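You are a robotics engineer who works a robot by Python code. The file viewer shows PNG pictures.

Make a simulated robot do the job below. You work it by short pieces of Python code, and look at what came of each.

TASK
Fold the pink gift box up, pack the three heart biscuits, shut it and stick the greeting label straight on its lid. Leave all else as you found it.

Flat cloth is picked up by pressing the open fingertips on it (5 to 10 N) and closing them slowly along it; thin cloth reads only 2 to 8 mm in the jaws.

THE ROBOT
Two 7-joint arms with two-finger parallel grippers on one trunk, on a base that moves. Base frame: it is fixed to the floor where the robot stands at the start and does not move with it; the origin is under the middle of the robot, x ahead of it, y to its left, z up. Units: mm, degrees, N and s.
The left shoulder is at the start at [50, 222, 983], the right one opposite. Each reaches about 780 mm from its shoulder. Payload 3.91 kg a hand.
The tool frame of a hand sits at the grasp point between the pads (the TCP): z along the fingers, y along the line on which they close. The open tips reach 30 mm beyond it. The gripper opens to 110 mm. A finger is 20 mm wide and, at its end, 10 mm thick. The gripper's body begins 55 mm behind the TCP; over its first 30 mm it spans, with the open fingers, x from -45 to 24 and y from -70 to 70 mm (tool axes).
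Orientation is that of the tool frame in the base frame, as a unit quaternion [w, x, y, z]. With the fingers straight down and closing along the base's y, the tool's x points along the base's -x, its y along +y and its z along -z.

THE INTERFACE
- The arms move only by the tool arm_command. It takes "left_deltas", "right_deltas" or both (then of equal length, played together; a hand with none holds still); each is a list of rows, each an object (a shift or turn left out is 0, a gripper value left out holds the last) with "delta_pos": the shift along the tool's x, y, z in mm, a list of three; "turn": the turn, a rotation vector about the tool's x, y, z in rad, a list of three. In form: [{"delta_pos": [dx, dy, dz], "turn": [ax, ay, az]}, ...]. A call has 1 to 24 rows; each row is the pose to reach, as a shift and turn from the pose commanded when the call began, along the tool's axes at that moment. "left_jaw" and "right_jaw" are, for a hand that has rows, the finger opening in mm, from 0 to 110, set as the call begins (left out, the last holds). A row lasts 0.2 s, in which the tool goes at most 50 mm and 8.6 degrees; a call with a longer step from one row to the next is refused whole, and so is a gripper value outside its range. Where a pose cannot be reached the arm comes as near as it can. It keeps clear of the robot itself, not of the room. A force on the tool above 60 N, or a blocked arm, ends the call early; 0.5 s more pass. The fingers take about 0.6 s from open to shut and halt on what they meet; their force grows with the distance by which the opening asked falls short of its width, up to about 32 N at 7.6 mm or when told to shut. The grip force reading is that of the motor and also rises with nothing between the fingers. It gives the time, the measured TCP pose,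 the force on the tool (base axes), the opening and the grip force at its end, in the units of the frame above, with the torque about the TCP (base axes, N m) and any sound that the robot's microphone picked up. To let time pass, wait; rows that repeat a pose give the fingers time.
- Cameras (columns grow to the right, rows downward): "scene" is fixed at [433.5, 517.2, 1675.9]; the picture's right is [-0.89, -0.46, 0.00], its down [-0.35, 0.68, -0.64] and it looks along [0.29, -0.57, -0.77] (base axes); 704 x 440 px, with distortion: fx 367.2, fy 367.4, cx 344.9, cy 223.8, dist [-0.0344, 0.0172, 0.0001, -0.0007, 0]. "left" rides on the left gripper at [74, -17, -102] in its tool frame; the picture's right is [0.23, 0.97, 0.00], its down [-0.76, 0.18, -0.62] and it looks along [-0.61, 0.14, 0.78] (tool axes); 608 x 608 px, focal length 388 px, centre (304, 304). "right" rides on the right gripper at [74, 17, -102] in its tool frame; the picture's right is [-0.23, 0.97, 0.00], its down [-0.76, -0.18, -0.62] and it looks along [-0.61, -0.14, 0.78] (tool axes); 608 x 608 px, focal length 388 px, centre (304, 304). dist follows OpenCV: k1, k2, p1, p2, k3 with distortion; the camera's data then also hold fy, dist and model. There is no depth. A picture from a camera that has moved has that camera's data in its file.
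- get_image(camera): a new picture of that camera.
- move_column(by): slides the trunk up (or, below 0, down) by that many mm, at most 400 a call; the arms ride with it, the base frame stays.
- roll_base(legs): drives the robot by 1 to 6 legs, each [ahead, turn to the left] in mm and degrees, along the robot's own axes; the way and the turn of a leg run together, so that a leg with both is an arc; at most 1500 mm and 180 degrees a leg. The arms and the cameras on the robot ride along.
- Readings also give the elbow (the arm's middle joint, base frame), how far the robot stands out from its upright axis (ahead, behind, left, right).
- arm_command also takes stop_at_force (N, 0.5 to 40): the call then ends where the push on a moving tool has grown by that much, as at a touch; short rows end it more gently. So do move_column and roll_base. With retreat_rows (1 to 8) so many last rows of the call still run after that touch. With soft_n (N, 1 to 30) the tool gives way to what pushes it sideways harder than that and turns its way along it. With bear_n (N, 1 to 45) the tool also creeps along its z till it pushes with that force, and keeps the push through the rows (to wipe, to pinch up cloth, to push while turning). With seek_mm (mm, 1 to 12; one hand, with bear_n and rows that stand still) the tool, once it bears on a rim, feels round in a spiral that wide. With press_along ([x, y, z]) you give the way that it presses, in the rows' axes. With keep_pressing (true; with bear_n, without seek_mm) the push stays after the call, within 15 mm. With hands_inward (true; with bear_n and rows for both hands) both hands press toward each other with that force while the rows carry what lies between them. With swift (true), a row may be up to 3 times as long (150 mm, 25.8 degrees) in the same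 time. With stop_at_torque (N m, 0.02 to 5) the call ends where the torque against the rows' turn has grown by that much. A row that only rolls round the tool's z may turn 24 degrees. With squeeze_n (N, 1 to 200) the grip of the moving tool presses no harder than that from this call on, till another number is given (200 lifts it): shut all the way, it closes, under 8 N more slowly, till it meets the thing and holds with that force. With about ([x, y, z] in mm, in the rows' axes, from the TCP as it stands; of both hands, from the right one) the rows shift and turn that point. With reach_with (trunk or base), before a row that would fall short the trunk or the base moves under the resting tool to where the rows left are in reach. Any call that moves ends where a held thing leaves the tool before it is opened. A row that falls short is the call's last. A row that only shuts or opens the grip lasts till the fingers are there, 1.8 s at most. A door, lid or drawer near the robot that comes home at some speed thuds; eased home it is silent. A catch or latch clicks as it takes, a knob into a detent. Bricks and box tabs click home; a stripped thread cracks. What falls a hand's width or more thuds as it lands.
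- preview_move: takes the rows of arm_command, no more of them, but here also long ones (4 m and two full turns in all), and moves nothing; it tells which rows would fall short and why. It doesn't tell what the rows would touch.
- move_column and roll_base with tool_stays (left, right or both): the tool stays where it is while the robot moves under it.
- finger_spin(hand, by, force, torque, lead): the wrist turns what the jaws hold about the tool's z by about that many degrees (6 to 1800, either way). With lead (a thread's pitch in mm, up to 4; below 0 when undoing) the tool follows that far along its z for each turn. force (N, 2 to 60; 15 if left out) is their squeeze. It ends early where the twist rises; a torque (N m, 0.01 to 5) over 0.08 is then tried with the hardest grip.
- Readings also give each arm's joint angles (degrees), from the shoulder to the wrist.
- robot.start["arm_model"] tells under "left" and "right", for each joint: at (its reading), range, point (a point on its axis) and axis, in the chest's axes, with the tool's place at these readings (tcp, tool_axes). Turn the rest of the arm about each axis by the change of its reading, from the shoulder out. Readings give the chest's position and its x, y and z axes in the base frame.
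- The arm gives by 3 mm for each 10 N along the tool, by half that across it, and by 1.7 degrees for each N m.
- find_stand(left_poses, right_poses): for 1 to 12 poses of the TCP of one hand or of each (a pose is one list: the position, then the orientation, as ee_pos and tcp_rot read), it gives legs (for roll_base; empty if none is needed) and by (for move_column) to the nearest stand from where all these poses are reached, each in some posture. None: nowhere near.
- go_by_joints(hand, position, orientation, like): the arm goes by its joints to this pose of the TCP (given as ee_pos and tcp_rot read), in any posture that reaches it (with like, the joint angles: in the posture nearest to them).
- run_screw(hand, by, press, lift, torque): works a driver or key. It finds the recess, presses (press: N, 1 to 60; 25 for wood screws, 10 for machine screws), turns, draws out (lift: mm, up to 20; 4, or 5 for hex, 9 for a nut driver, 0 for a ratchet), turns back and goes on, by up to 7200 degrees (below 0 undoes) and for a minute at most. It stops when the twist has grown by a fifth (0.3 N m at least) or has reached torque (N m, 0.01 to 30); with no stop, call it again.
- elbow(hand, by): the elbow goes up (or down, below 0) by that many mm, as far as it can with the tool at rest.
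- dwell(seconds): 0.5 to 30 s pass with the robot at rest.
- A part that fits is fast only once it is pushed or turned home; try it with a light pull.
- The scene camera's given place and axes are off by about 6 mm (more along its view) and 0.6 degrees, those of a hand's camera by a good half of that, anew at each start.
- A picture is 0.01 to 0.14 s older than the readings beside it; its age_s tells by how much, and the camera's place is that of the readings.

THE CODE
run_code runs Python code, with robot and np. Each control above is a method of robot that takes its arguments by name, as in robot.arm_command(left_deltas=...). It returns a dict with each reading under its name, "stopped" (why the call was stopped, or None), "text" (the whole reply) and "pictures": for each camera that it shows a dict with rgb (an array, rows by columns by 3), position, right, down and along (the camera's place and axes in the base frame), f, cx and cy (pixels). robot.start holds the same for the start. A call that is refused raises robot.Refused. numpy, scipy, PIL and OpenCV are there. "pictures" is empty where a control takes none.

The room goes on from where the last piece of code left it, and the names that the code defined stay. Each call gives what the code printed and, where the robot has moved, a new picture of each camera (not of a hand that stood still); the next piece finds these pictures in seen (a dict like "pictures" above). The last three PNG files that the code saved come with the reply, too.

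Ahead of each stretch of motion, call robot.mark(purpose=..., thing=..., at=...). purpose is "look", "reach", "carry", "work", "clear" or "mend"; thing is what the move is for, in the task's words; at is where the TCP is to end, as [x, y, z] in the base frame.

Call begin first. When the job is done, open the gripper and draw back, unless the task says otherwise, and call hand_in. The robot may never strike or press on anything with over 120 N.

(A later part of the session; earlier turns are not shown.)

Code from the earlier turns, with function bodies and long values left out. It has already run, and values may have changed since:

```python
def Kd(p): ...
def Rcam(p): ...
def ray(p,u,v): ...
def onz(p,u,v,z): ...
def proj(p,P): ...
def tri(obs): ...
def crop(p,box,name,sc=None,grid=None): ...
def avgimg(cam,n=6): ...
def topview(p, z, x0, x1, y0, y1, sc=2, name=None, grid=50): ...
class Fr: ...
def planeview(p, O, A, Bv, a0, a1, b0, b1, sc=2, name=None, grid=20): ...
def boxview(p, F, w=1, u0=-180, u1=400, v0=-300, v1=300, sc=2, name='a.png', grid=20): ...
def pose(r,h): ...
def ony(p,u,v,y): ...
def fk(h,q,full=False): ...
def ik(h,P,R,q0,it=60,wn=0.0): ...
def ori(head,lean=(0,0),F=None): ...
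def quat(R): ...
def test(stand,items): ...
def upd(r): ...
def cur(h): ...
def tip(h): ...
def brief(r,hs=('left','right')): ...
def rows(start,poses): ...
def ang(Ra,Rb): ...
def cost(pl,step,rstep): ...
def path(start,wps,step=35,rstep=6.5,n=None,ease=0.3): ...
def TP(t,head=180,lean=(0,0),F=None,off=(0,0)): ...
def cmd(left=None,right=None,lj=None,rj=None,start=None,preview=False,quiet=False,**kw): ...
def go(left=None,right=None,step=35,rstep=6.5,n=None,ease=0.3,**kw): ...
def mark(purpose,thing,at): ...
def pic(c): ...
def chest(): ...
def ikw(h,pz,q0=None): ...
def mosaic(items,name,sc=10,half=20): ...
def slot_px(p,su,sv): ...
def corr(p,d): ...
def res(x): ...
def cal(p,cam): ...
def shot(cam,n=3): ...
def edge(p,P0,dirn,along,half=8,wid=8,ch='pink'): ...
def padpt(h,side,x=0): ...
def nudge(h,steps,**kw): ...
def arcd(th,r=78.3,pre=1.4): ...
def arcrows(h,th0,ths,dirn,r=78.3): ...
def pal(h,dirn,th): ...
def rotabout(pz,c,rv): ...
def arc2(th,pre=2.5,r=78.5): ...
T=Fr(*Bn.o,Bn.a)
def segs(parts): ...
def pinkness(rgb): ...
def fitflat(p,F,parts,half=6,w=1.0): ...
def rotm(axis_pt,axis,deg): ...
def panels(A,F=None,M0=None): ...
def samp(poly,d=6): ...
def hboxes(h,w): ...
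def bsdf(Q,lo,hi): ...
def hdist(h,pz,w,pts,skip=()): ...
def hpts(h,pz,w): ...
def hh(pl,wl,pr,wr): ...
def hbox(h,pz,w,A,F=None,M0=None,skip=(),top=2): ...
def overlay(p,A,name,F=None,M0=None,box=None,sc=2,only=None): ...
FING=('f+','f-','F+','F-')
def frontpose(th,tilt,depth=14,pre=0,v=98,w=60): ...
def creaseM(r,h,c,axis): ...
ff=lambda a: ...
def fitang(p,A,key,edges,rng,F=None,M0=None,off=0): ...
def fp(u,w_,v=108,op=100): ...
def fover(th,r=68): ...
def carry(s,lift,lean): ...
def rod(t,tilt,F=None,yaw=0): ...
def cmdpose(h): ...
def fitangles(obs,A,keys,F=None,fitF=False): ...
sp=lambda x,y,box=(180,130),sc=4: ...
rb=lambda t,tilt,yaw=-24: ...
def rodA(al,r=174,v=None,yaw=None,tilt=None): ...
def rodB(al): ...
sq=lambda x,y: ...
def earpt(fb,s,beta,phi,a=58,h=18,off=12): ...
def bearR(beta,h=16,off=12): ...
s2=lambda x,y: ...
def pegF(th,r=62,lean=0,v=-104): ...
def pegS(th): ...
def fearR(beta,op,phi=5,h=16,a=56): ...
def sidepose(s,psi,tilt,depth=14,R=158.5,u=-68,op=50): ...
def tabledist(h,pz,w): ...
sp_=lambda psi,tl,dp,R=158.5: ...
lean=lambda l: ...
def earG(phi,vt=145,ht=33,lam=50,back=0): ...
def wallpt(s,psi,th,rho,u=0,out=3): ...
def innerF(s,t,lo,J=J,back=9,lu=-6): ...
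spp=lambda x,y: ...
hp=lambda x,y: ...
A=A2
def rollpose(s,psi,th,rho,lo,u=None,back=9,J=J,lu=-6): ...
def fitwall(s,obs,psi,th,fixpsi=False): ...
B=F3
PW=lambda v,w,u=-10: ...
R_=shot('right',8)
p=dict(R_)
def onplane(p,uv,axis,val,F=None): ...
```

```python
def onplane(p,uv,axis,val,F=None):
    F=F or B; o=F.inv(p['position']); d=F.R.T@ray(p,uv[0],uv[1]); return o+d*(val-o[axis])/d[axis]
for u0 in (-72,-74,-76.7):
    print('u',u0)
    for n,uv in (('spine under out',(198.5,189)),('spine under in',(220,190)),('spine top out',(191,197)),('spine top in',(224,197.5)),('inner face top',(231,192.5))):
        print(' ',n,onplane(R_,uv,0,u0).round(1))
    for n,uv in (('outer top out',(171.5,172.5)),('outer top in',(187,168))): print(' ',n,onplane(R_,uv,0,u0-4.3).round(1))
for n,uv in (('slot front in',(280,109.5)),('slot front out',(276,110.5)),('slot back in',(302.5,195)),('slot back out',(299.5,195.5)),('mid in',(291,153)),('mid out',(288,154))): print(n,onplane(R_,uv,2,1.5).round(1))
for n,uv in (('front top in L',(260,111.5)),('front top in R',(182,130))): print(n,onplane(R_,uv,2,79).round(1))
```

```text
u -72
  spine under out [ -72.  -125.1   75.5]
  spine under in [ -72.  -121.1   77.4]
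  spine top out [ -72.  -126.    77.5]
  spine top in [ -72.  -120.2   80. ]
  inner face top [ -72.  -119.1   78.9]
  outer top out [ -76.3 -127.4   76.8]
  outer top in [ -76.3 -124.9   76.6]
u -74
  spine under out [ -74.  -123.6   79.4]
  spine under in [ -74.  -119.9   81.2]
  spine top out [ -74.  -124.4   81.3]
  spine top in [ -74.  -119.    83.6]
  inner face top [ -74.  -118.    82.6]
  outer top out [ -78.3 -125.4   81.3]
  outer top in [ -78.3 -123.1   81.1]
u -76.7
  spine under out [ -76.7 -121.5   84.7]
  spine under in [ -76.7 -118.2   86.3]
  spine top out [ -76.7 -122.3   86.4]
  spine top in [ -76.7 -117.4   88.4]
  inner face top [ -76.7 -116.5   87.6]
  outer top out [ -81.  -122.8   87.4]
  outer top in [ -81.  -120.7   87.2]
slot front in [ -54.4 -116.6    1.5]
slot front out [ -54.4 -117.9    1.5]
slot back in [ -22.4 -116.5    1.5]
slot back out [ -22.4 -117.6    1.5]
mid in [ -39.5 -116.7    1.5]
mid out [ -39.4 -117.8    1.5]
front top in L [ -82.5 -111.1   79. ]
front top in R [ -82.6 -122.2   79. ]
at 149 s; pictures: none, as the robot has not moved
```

```python
print(B.inv(T.P(-42,-120,0)))
st=cmdpose('right'); c0=cur('right'); piv=c0[0]+c0[1]@np.array([0,0,3.])
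g=rotabout(c0,piv,B.D(0,-8.6,0)); g=(g[0]+B.D(0,0.8,-3.5),g[1])
palm=lambda pz:B.inv(pz[0]+pz[1]@np.array([24,0,-55.]))
print('tip',B.inv(g[0]+30*g[1][:,2]).round(1),'palm',palm(g).round(1),hbox('right',g,10,{**A,'back':87.5,'front':85},skip=FING,top=4),ikw('right',g))
l0=cur('left'); cB=B.P(80.5,0,1.5)
pr=path(st,[g],n=4); pl=[rotabout(cmdpose('left'),cB,B.D(0,-4*t,0)) for t in (.2,.5,.8,1)]
```

```text
[ -39.29075361 -117.62893864    0.        ]
tip [  -5.8 -121.2   14.2] palm [ -53.9 -121.2   88.3] sideR/body:9.9 inR/body:9.9 feR/body:12.1 dustR/blk:26.5 (array([  97.29474634,   30.24636492, -104.96055025,  122.98945852,
       -108.25341776,   78.84426781,  -83.18536701]), np.float64(8.163514517232825e-14), np.float64(2.3223615422002044e-14))
at 149 s; pictures: none, as the robot has not moved
```

```python
r=cmd(left=pl,right=pr,start={'right':st,'left':cmdpose('left')},rj=0,squeeze_n=6,stop_at_force=30)
print(palm(cur('right')).round(1))
if not r['stopped']:
    c0=cur('right'); d=(c0[1].T@np.array([0,0,-1.])).round(4).tolist()
    r=cmd(right=[c0]*3,bear_n=24,press_along=d)
    print(palm(cur('right')).round(1))
R_=shot('right',4)
p=dict(R_); p['rgb']=(255*(np.clip(R_['rgb']/255.,0,1)**0.8)).astype(np.uint8)
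crop(p,(100,30,450,400),'r.png',3)
```

```text
t=150.0 stopped=None
  left: tipB=[ 83.9 145.7  33.1] zB=[-0.024 -0.763 -0.645] head=-86.5 F_B=[0.1 1.3 5.3] T_B=[-0.09  0.06  0.  ] w=2.9 g=7.7 q=[92, 55, -109, 80, -33, 62, -87]
  right: tipB=[  -7.6 -120.2   13.4] zB=[ 0.283 -0.002 -0.959] head=-179.8 F_B=[-1.5 -2.5  0.7] T_B=[0.01 0.15 0.14] w=9.1 g=5.8 q=[106, 27, -114, 123, -103, 70, -81]
  > left joints allow a turn about the tool's z of: [90.0, -280.0]
  > right joints allow a turn about the tool's z of: [260.0, -90.0]
[ -54.7 -120.1   88.2]
t=150.9 stopped=None
  left: tipB=[ 83.7 145.9  33.1] zB=[-0.023 -0.76  -0.649] head=-86.5 F_B=[ 0.2 -0.1  4.8] T_B=[-0.    0.05 -0.01] w=2.9 g=8.7 q=[92, 54, -109, 80, -33, 62, -87]
  right: tipB=[  -4.9 -119.8    6.7] zB=[ 0.289  0.001 -0.957] head=-179.9 F_B=[-1.  -4.1 12.4] T_B=[-0.02  0.08  0.09] w=9.4 g=6.6 q=[105, 27, -115, 122, -105, 70, -80]
  > right joints allow a turn about the tool's z of: [270.0, -90.0]
[ -52.4 -119.9   81.1]
at 151 s; pictures: scene, right, left, r.png
```

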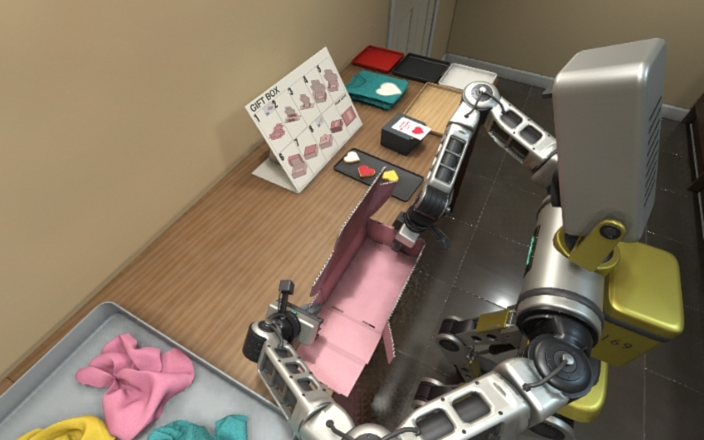

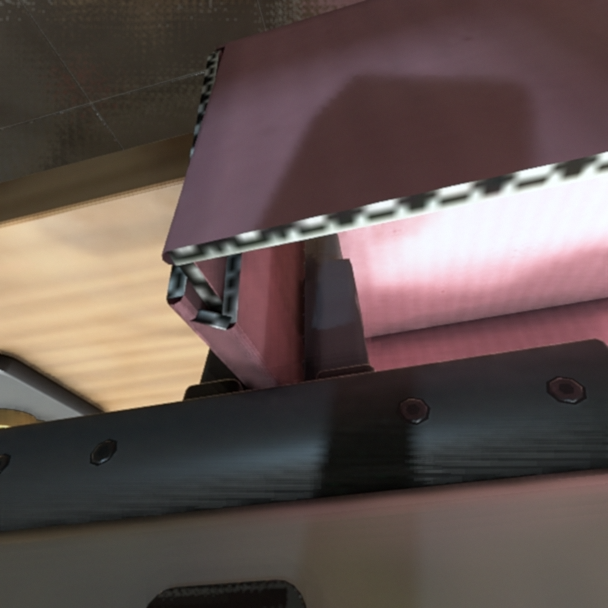

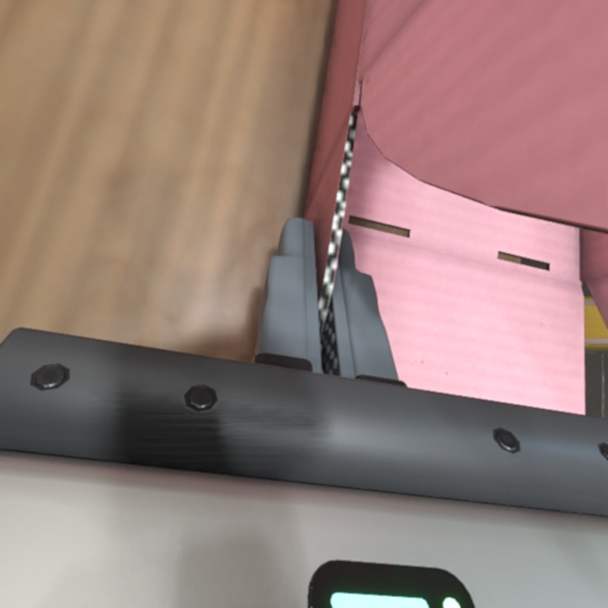

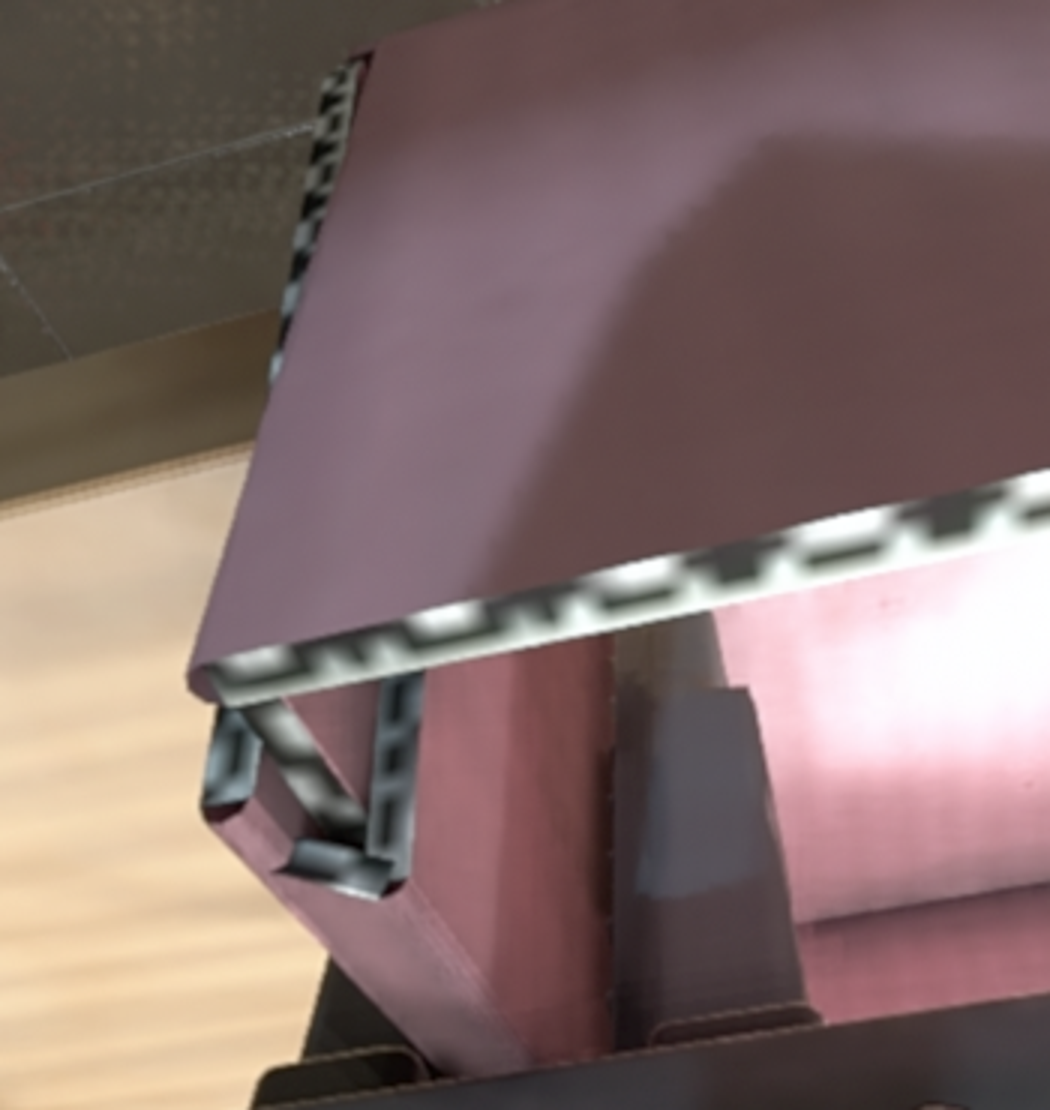

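```python
L=shot('left',8); R_=shot('right',8)
planeview(L,B.P(0,0,1.5),B.D(-1,0,0),B.D(0,-1,0),-85,85,-135,-100,sc=7,name='l.png',grid=5)
p=dict(R_); p['rgb']=(255*(np.clip(R_['rgb']/255.,0,1)**0.7)).astype(np.uint8)
planeview(p,B.P(-73,0,0),B.D(0,1,0),B.D(0,0,1),-132,-108,66,90,sc=40,name='r.png',grid=2)
print(B.inv(R_['position']))
r=upd(robot.dwell(seconds=0.5)); brief(r)
```

```text
[-112.87461504 -101.60895526  108.80626542]
t=151.5 stopped=None
  left: tipB=[ 83.7 146.   33.1] zB=[-0.023 -0.76  -0.649] head=-86.5 F_B=[0.6 0.1 4.6] T_B=[0.02 0.05 0.01] w=2.9 g=7.6 q=[92, 54, -109, 80, -33, 62, -87]
  right: tipB=[  -4.9 -119.8    6.5] zB=[ 0.289  0.001 -0.957] head=-179.9 F_B=[ 0.5 -2.3 12.5] T_B=[0.01 0.1  0.11] w=9.1 g=5.9 q=[105, 27, -115, 122, -105, 70, -80]
at 151 s; pictures: scene, l.png, r.png
```

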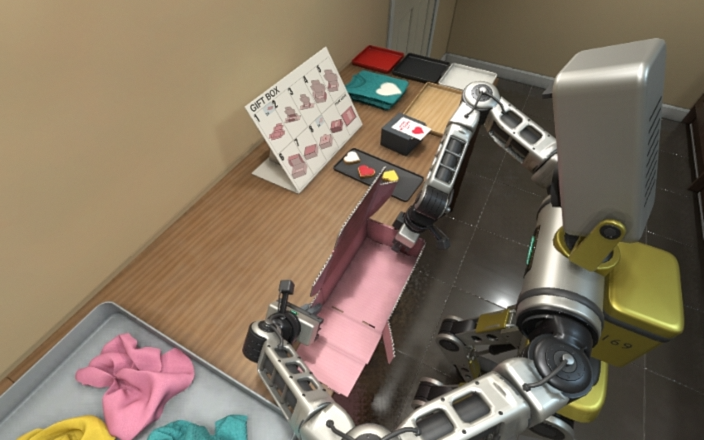

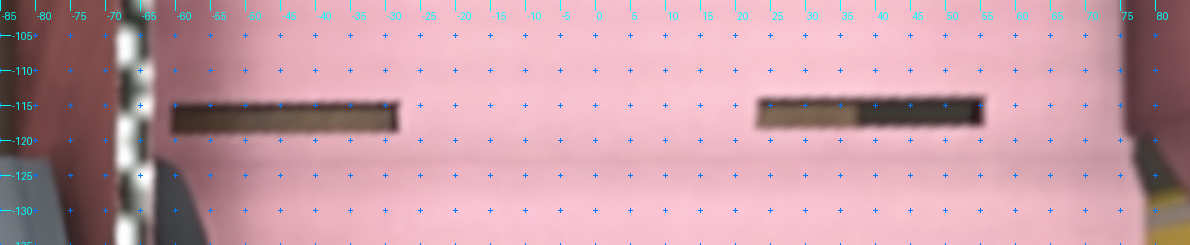

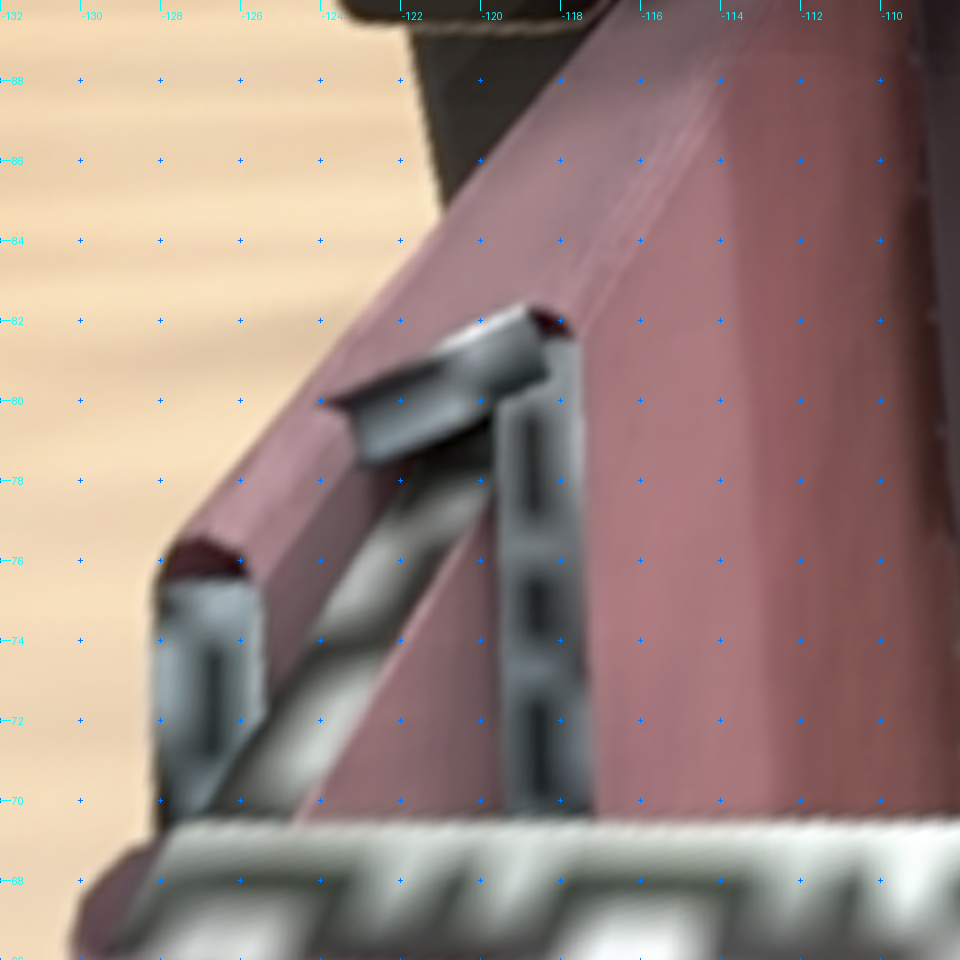

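```python
r=cmd(left=[cur('left')],lj=0,squeeze_n=200,quiet=True)
st=cmdpose('right'); c0=cur('right'); piv=c0[0]+c0[1]@np.array([21,0,-55.])
g=rotabout(c0,piv,B.D(0,-7,0)); g=(g[0]+B.D(0,-0.5,-3),g[1])
print('tip',B.inv(g[0]+30*g[1][:,2]).round(1),'palm',palm(g).round(1),hbox('right',g,10,{**A,'back':87.5,'front':85},skip=FING+('body',),top=3),ikw('right',g)[0].round())
r=cmd(right=path(st,[g],n=3),start={'right':st},rj=0,squeeze_n=6,stop_at_force=35)
c0=cur('right'); d=(c0[1].T@np.array([0,0,-1.])).round(4).tolist()
r=cmd(right=[c0]*6,bear_n=40,press_along=d,keep_pressing=True)
print(palm(cur('right')).round(1))
R_=shot('right',6)
p=dict(R_); p['rgb']=(255*(np.clip(R_['rgb']/255.,0,1)**0.7)).astype(np.uint8)
planeview(p,B.P(-73,0,0),B.D(0,1,0),B.D(0,0,1),-132,-108,66,90,sc=40,name='r.png',grid=2)
```

```text
tip [   4.  -120.3    9.4] palm [ -52.3 -120.4   77.5] front/cam:19.3 feR/cam:21.0 sideR/cam:21.4 [  96.   30. -107.  125. -117.   79.  -78.]
t=153.0 stopped=None
  left: tipB=[ 82.8 146.4  32.1] zB=[-0.023 -0.76  -0.649] head=-86.5 F_B=[-0.   0.7  5.4] T_B=[-0.03  0.08  0.02] w=2.2 g=32.1 q=[92, 55, -109, 80, -33, 62, -86]
  right: tipB=[   1.7 -120.5   12. ] zB=[ 0.382  0.002 -0.924] head=-179.8 F_B=[-1.3  1.5  2.2] T_B=[-0.06  0.56  0.11] w=9.3 g=6.6 q=[106, 27, -116, 125, -112, 71, -75]
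  > right joints allow a turn about the tool's z of: [280.0, -110.0]
t=154.4 stopped=None
  left: tipB=[ 82.7 146.7  32.4] zB=[-0.015 -0.76  -0.65 ] head=-86.8 F_B=[2.8 0.7 3. ] T_B=[-0.02  0.02  0.12] w=2.2 g=32.0 q=[92, 55, -109, 80, -33, 62, -87]
  right: tipB=[   1.3 -119.3    8.6] zB=[ 0.386 -0.001 -0.922] head=179.9 F_B=[-4.5 -4.7 40.6] T_B=[-0.13  1.21 -0.02] w=9.7 g=8.5 q=[105, 26, -116, 125, -113, 71, -75]
  > right joints allow a turn about the tool's z of: [280.0, -120.0]
  > heard: click, click
[ -53.6 -119.2   77.8]
at 154 s; pictures: scene, right, r.png
```

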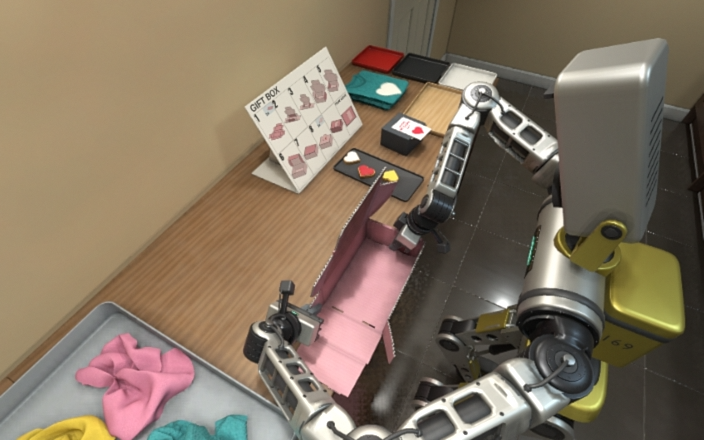

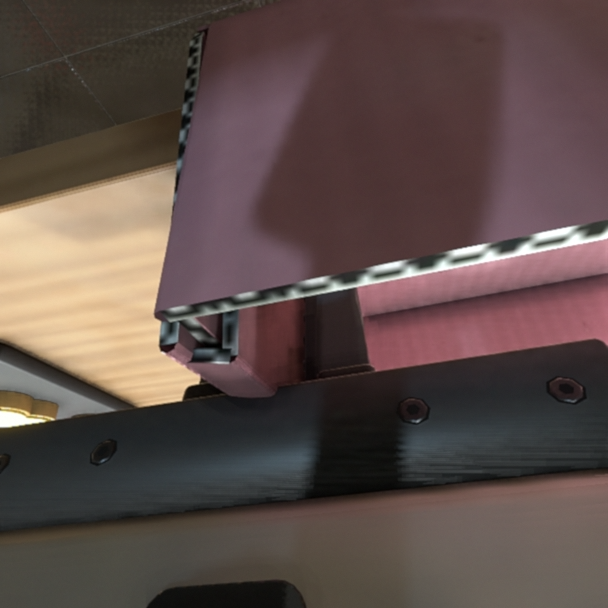

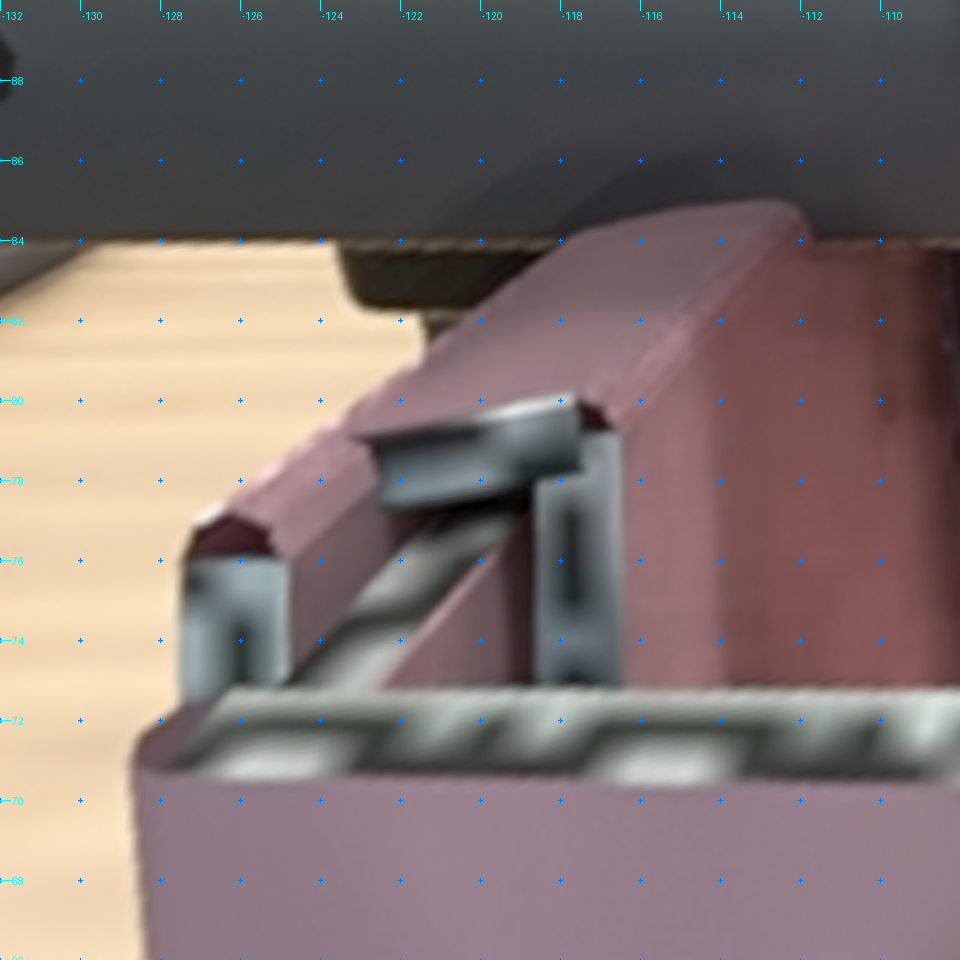

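```python
S=shot('scene',5); L=shot('left',4)
A.update(back=87,front=86,lid=14,inR=180,sideR=90,feR=90,beR=90)
o=B.P(3,0,0); F4=Fr(o[0],o[1],B.o[2],B.a)
overlay(S,A,'s.png',F=F4,box=(270,150,440,410),sc=5); overlay(L,A,'l.png',F=F4,sc=2)
```

```text
at 154 s; pictures: s.png, l.png
```

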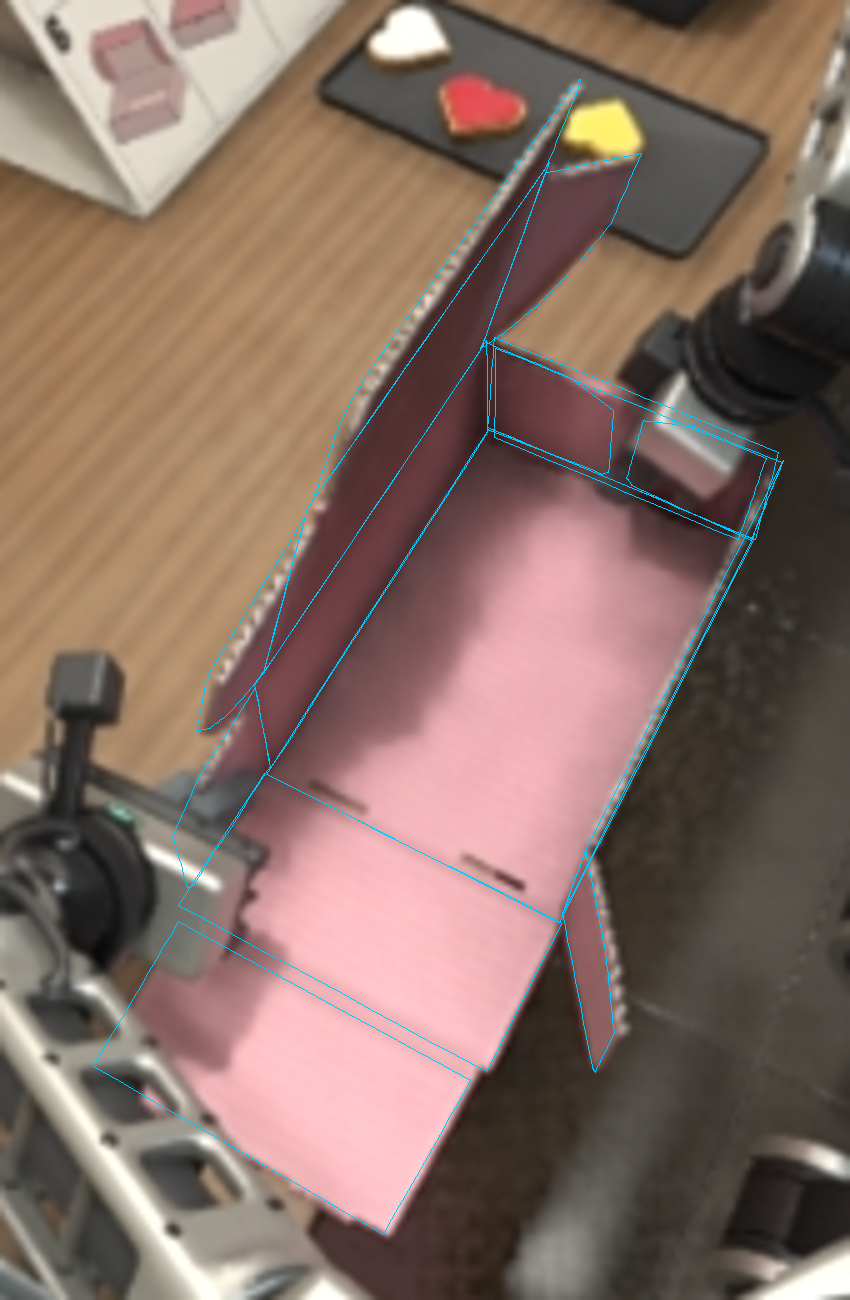

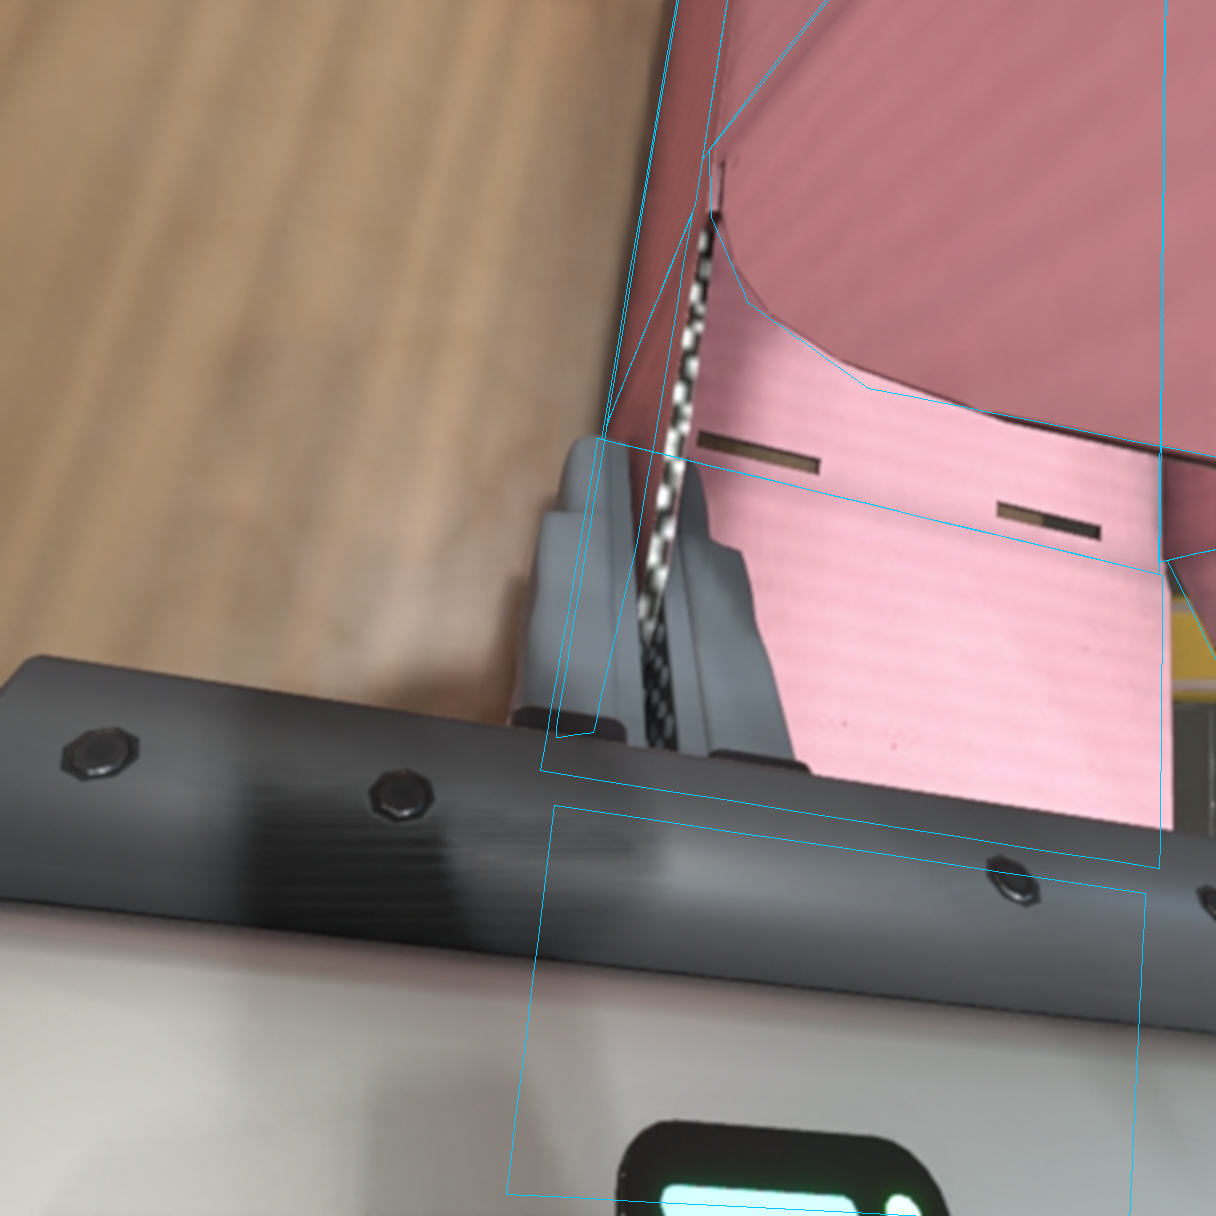

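```python
o=B.P(2.3,0,0); B=Fr(o[0],o[1],B.o[2],B.a+0.45)
st=cmdpose('right'); c0=cur('right')
print(B.inv(st[0]+30*st[1][:,2]).round(1))
HB=lambda w,lu,u=18,v=-20,lv=5:TP((u,v,w),180,(lu,lv),off=(0,60))
w1=(c0[0]+B.D(1,6,7),c0[1])
pr=path(st,[w1,HB(14,-15,11,-30,4),HB(1,-9)],n=6)
for pz in pr:
    print(B.inv(pz[0]+pz[1]@np.array([0,60,30])).round(1),B.inv(pz[0]+pz[1]@np.array([0,-55,30])).round(1),palm(pz).round(0),hbox('right',pz,110,A,top=4),ikw('right',pz)[0].round())
for lu in (-9,-4,0): print(lu,hbox('right',HB(1.5,lu),110,A,skip=FING,top=4))
```

```text
[   1.4 -117.4  -11.2]
[  0.1 -56.2   5.9] [  -1.  -171.2    5.8] [ -55. -116.   75.] sideR/body:-2.0 inR/body:-2.0 feR/body:-0.5 base/f+:2.0 [  96.   29. -107.  124. -117.   79.  -78.]
[ -0.4 -52.4  15.8] [  -1.6 -167.3   16.4] [ -55. -111.   86.] sideR/body:7.4 inR/body:7.4 feR/body:10.1 base/f+:12.0 [  98.   28. -106.  123. -113.   79.  -79.]
[  4.5 -40.9  15.6] [   3.3 -155.8   20. ] [-46. -98.  91.] base/f+:12.4 inR/body:13.3 sideR/body:13.5 feR/body:16.0 [  99.   24. -106.  118. -107.   79.  -82.]
[ 11.4 -29.4  13.9] [  10.3 -144.1   21.9] [-34. -84.  94.] base/f+:11.1 sideR/F-:16.4 inR/body:17.8 feR/F-:20.8 [  99.   20. -106.  111. -101.   80.  -87.]
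[ 15.2 -23.4   8.2] [  14.3 -138.    17.4] [-26. -77.  91.] base/f+:6.0 sideR/F-:9.5 beR/F-:14.1 feR/F-:14.5 [  98.   19. -105.  107.  -98.   80.  -90.]
[ 18. -20.   1.] [  17.2 -134.6   11. ] [-19. -73.  86.] base/f+:-0.3 sideR/F-:5.0 lid/blk:6.4 beR/F-:9.6 [  97.   17. -105.  103.  -96.   80.  -93.]
-9 lid/blk:6.3 inR/body:12.1 sideR/body:12.6 dustR/body:14.1
-4 lid/blk:-7.3 tuck/wrist:1.8 dustR/body:3.2 inR/body:14.9
0 lid/blk:-16.4 tuck/wrist:-12.9 dustR/body:-3.2 inR/body:16.7
at 154 s; pictures: none, as the robot has not moved
```

```python
pr=path(st,[w1,HB(14,-15,11,-32,4),HB(0,-9,v=-23)],n=6)
mark('reach','base of the pink gift box: hold it down',pr[-1])
r=cmd(right=pr,start={'right':st},rj=110,squeeze_n=200)
c0=cur('right'); ft=c0[0]+c0[1]@np.array([0,60,30.]); print('fingertip',B.inv(ft).round(1))
d=(c0[1].T@np.array([0,0,-1.])).round(4).tolist()
mark('work','base of the pink gift box: hold it down',c0)
r=cmd(right=[c0,c0]+[rotabout(c0,ft,B.D(0,a,0)) for a in (2,5,8,9)],bear_n=26,press_along=d,keep_pressing=True)
c0=cur('right'); print('fingertip',B.inv(c0[0]+c0[1]@np.array([0,60,30.])).round(1),B.inv(c0[0]+c0[1]@np.array([0,-55,30.])).round(1))
S=shot('scene',4); L=shot('left',3); R_=shot('right',3)
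print(fitang(S,A,'lid',[('tuck',3),('dustL',4),('dustL',5)],np.arange(-15,20,1.)))
overlay(S,{**A,'lid':3},'s.png',box=(270,150,440,410),sc=5); overlay(R_,{**A,'lid':3},'r.png',sc=2)
```

```text
t=156.1 stopped=None
  left: tipB=[ 82.6 146.8  32.1] zB=[-0.029 -0.759 -0.65 ] head=-87.3 F_B=[-0.   0.2  4.9] T_B=[ 0.06  0.01 -0.04] w=2.2 g=32.1 q=[92, 55, -109, 80, -33, 62, -87]
  right: tipB=[ 13.9 -87.    8.5] zB=[ 0.174 -0.09  -0.981] head=-179.7 F_B=[-1.3 -0.7  1.3] T_B=[0.01 0.02 0.05] w=109.3 g=0.0 q=[103, 17, -111, 106, -93, 75, -91]
  > right joints allow a turn about the tool's z of: [260.0, -80.0]
fingertip [ 14.6 -27.3   3.1]
t=157.6 stopped=None
  left: tipB=[ 82.3 146.8  32.1] zB=[-0.027 -0.76  -0.649] head=-87.1 F_B=[1.5 1.5 3.5] T_B=[-0.01  0.01  0.06] w=2.2 g=31.6 q=[92, 55, -109, 80, -33, 62, -87]
  right: tipB=[ 17.4 -86.1   4.4] zB=[ 0.021 -0.052 -0.998] head=-179.4 F_B=[-1.7 -9.4 25. ] T_B=[1.12 0.21 0.33] w=107.9 g=0.1 q=[100, 18, -108, 98, -85, 76, -101]
  > right joints allow a turn about the tool's z of: [290.0, -70.0]
fingertip [ 16.8 -26.2   1.3] [  18.  -141.     7.3]
[(15.0, 809), (13.0, 370), (-13.0, 213)]
at 158 s; pictures: scene, right, s.png, r.png
```

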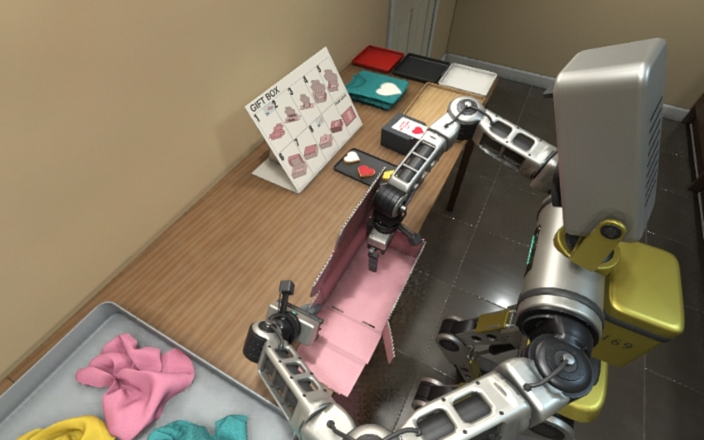

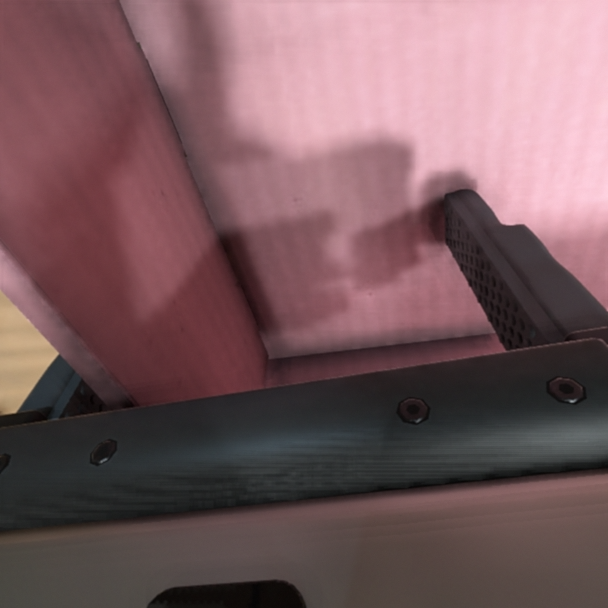

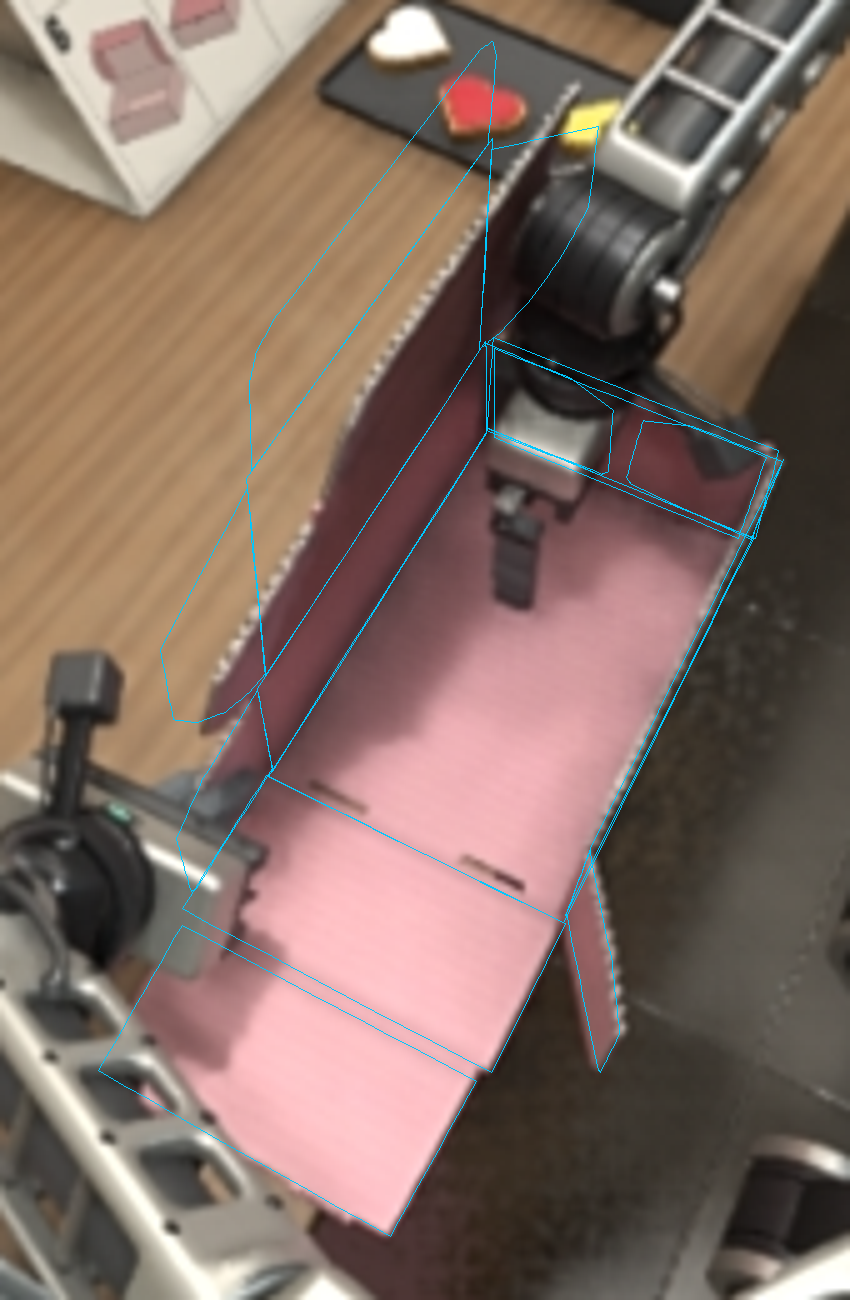

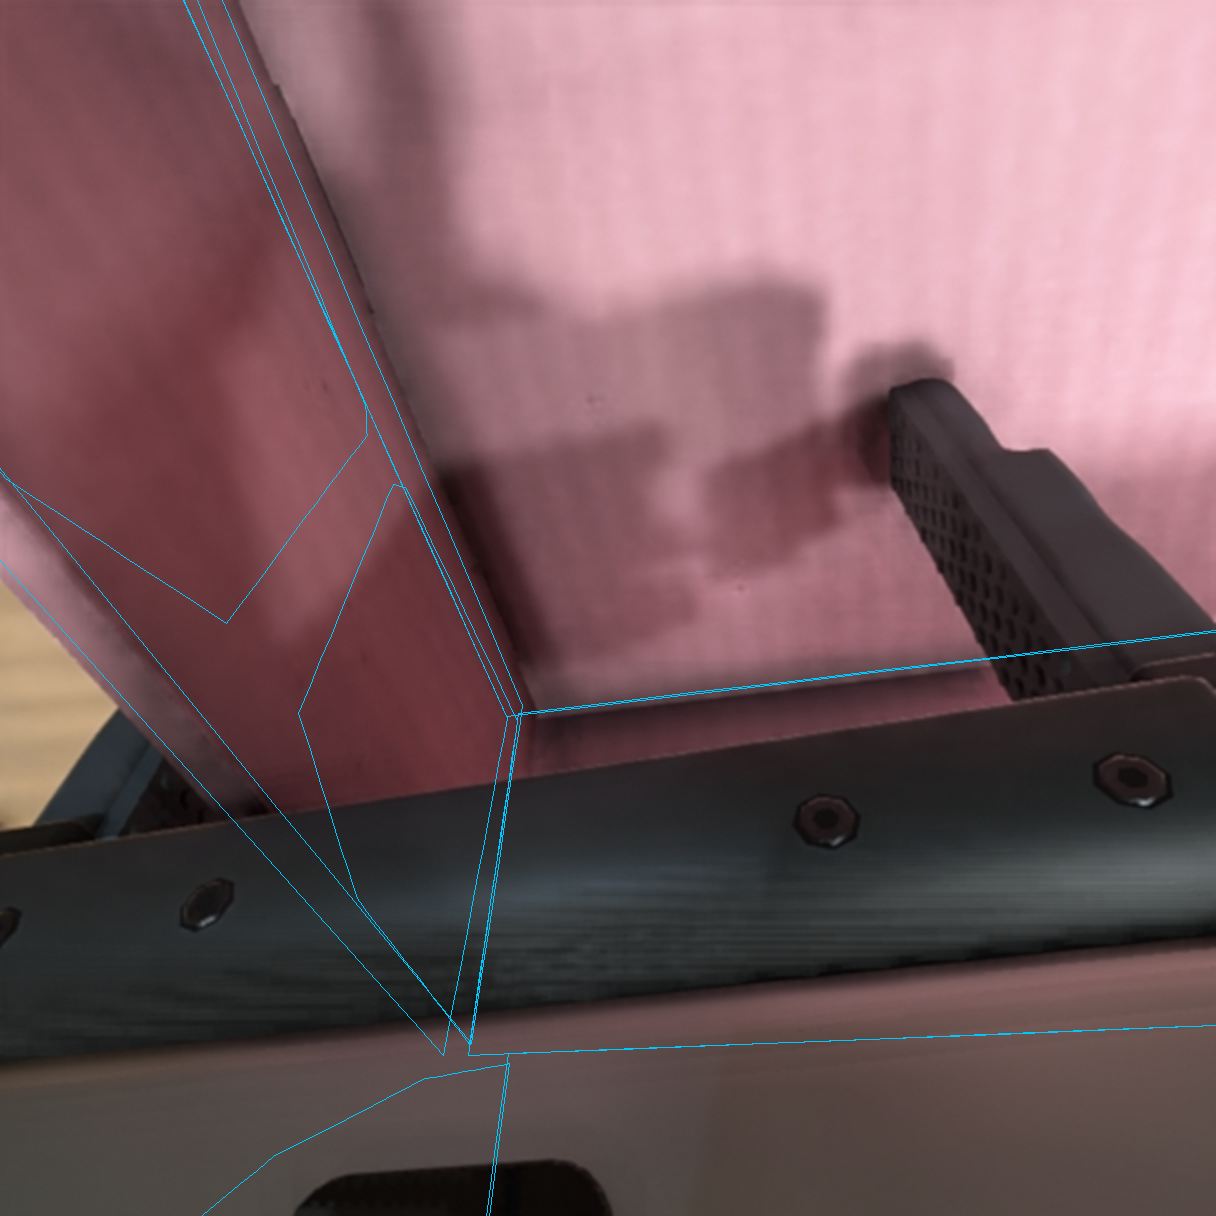

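```python
c0=cur('right'); ft=c0[0]+c0[1]@np.array([0,60,30.]); d=(c0[1].T@np.array([0,0,-1.])).round(4).tolist()
sh=lambda pz,v:(pz[0]+B.D(0,v,0),pz[1])
mark('work','lid of the pink gift box: hold it back, base down',c0)
r=cmd(right=[sh(rotabout(c0,ft,B.D(0,a,0)),v) for a,v in ((1.5,-1.5),(4.5,-3),(8,-4),(10,-4))],bear_n=26,press_along=d,keep_pressing=True)
c0=cur('right'); print('fingertip',B.inv(c0[0]+c0[1]@np.array([0,60,30.])).round(1),B.inv(c0[0]+c0[1]@np.array([0,-55,30.])).round(1))
S=shot('scene',4); L=shot('left',3)
fl=fitang(S,A,'lid',[('tuck',3),('dustL',4),('dustL',5)],np.arange(-15,20,1.)); print(fl)
overlay(S,{**A,'lid':fl[0][0]},'s.png',box=(270,150,440,410),sc=5); overlay(L,{**A,'lid':fl[0][0]},'l.png',sc=2)
```

```text
t=158.8 stopped=None
  left: tipB=[ 82.3 146.9  32.1] zB=[-0.023 -0.76  -0.65 ] head=-87.0 F_B=[2.2 0.8 4.4] T_B=[-0.01  0.06  0.09] w=2.2 g=32.0 q=[92, 55, -109, 80, -33, 62, -86]
  right: tipB=[ 18.6 -85.8   3.6] zB=[-0.147 -0.033 -0.989] head=-179.3 F_B=[-2.2 -2.5 27.6] T_B=[ 1.47 -0.06  0.17] w=109.0 g=0.0 q=[96, 17, -106, 89, -76, 81, -111]
  > right joints allow a turn about the tool's z of: [300.0, -60.0]
fingertip [ 17.6 -25.8   1.8] [  19.5 -140.8    5.3]
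[(3.0, 642), (1.0, 384), (-11.0, 218)]
at 159 s; pictures: scene, right, s.png, l.png
```

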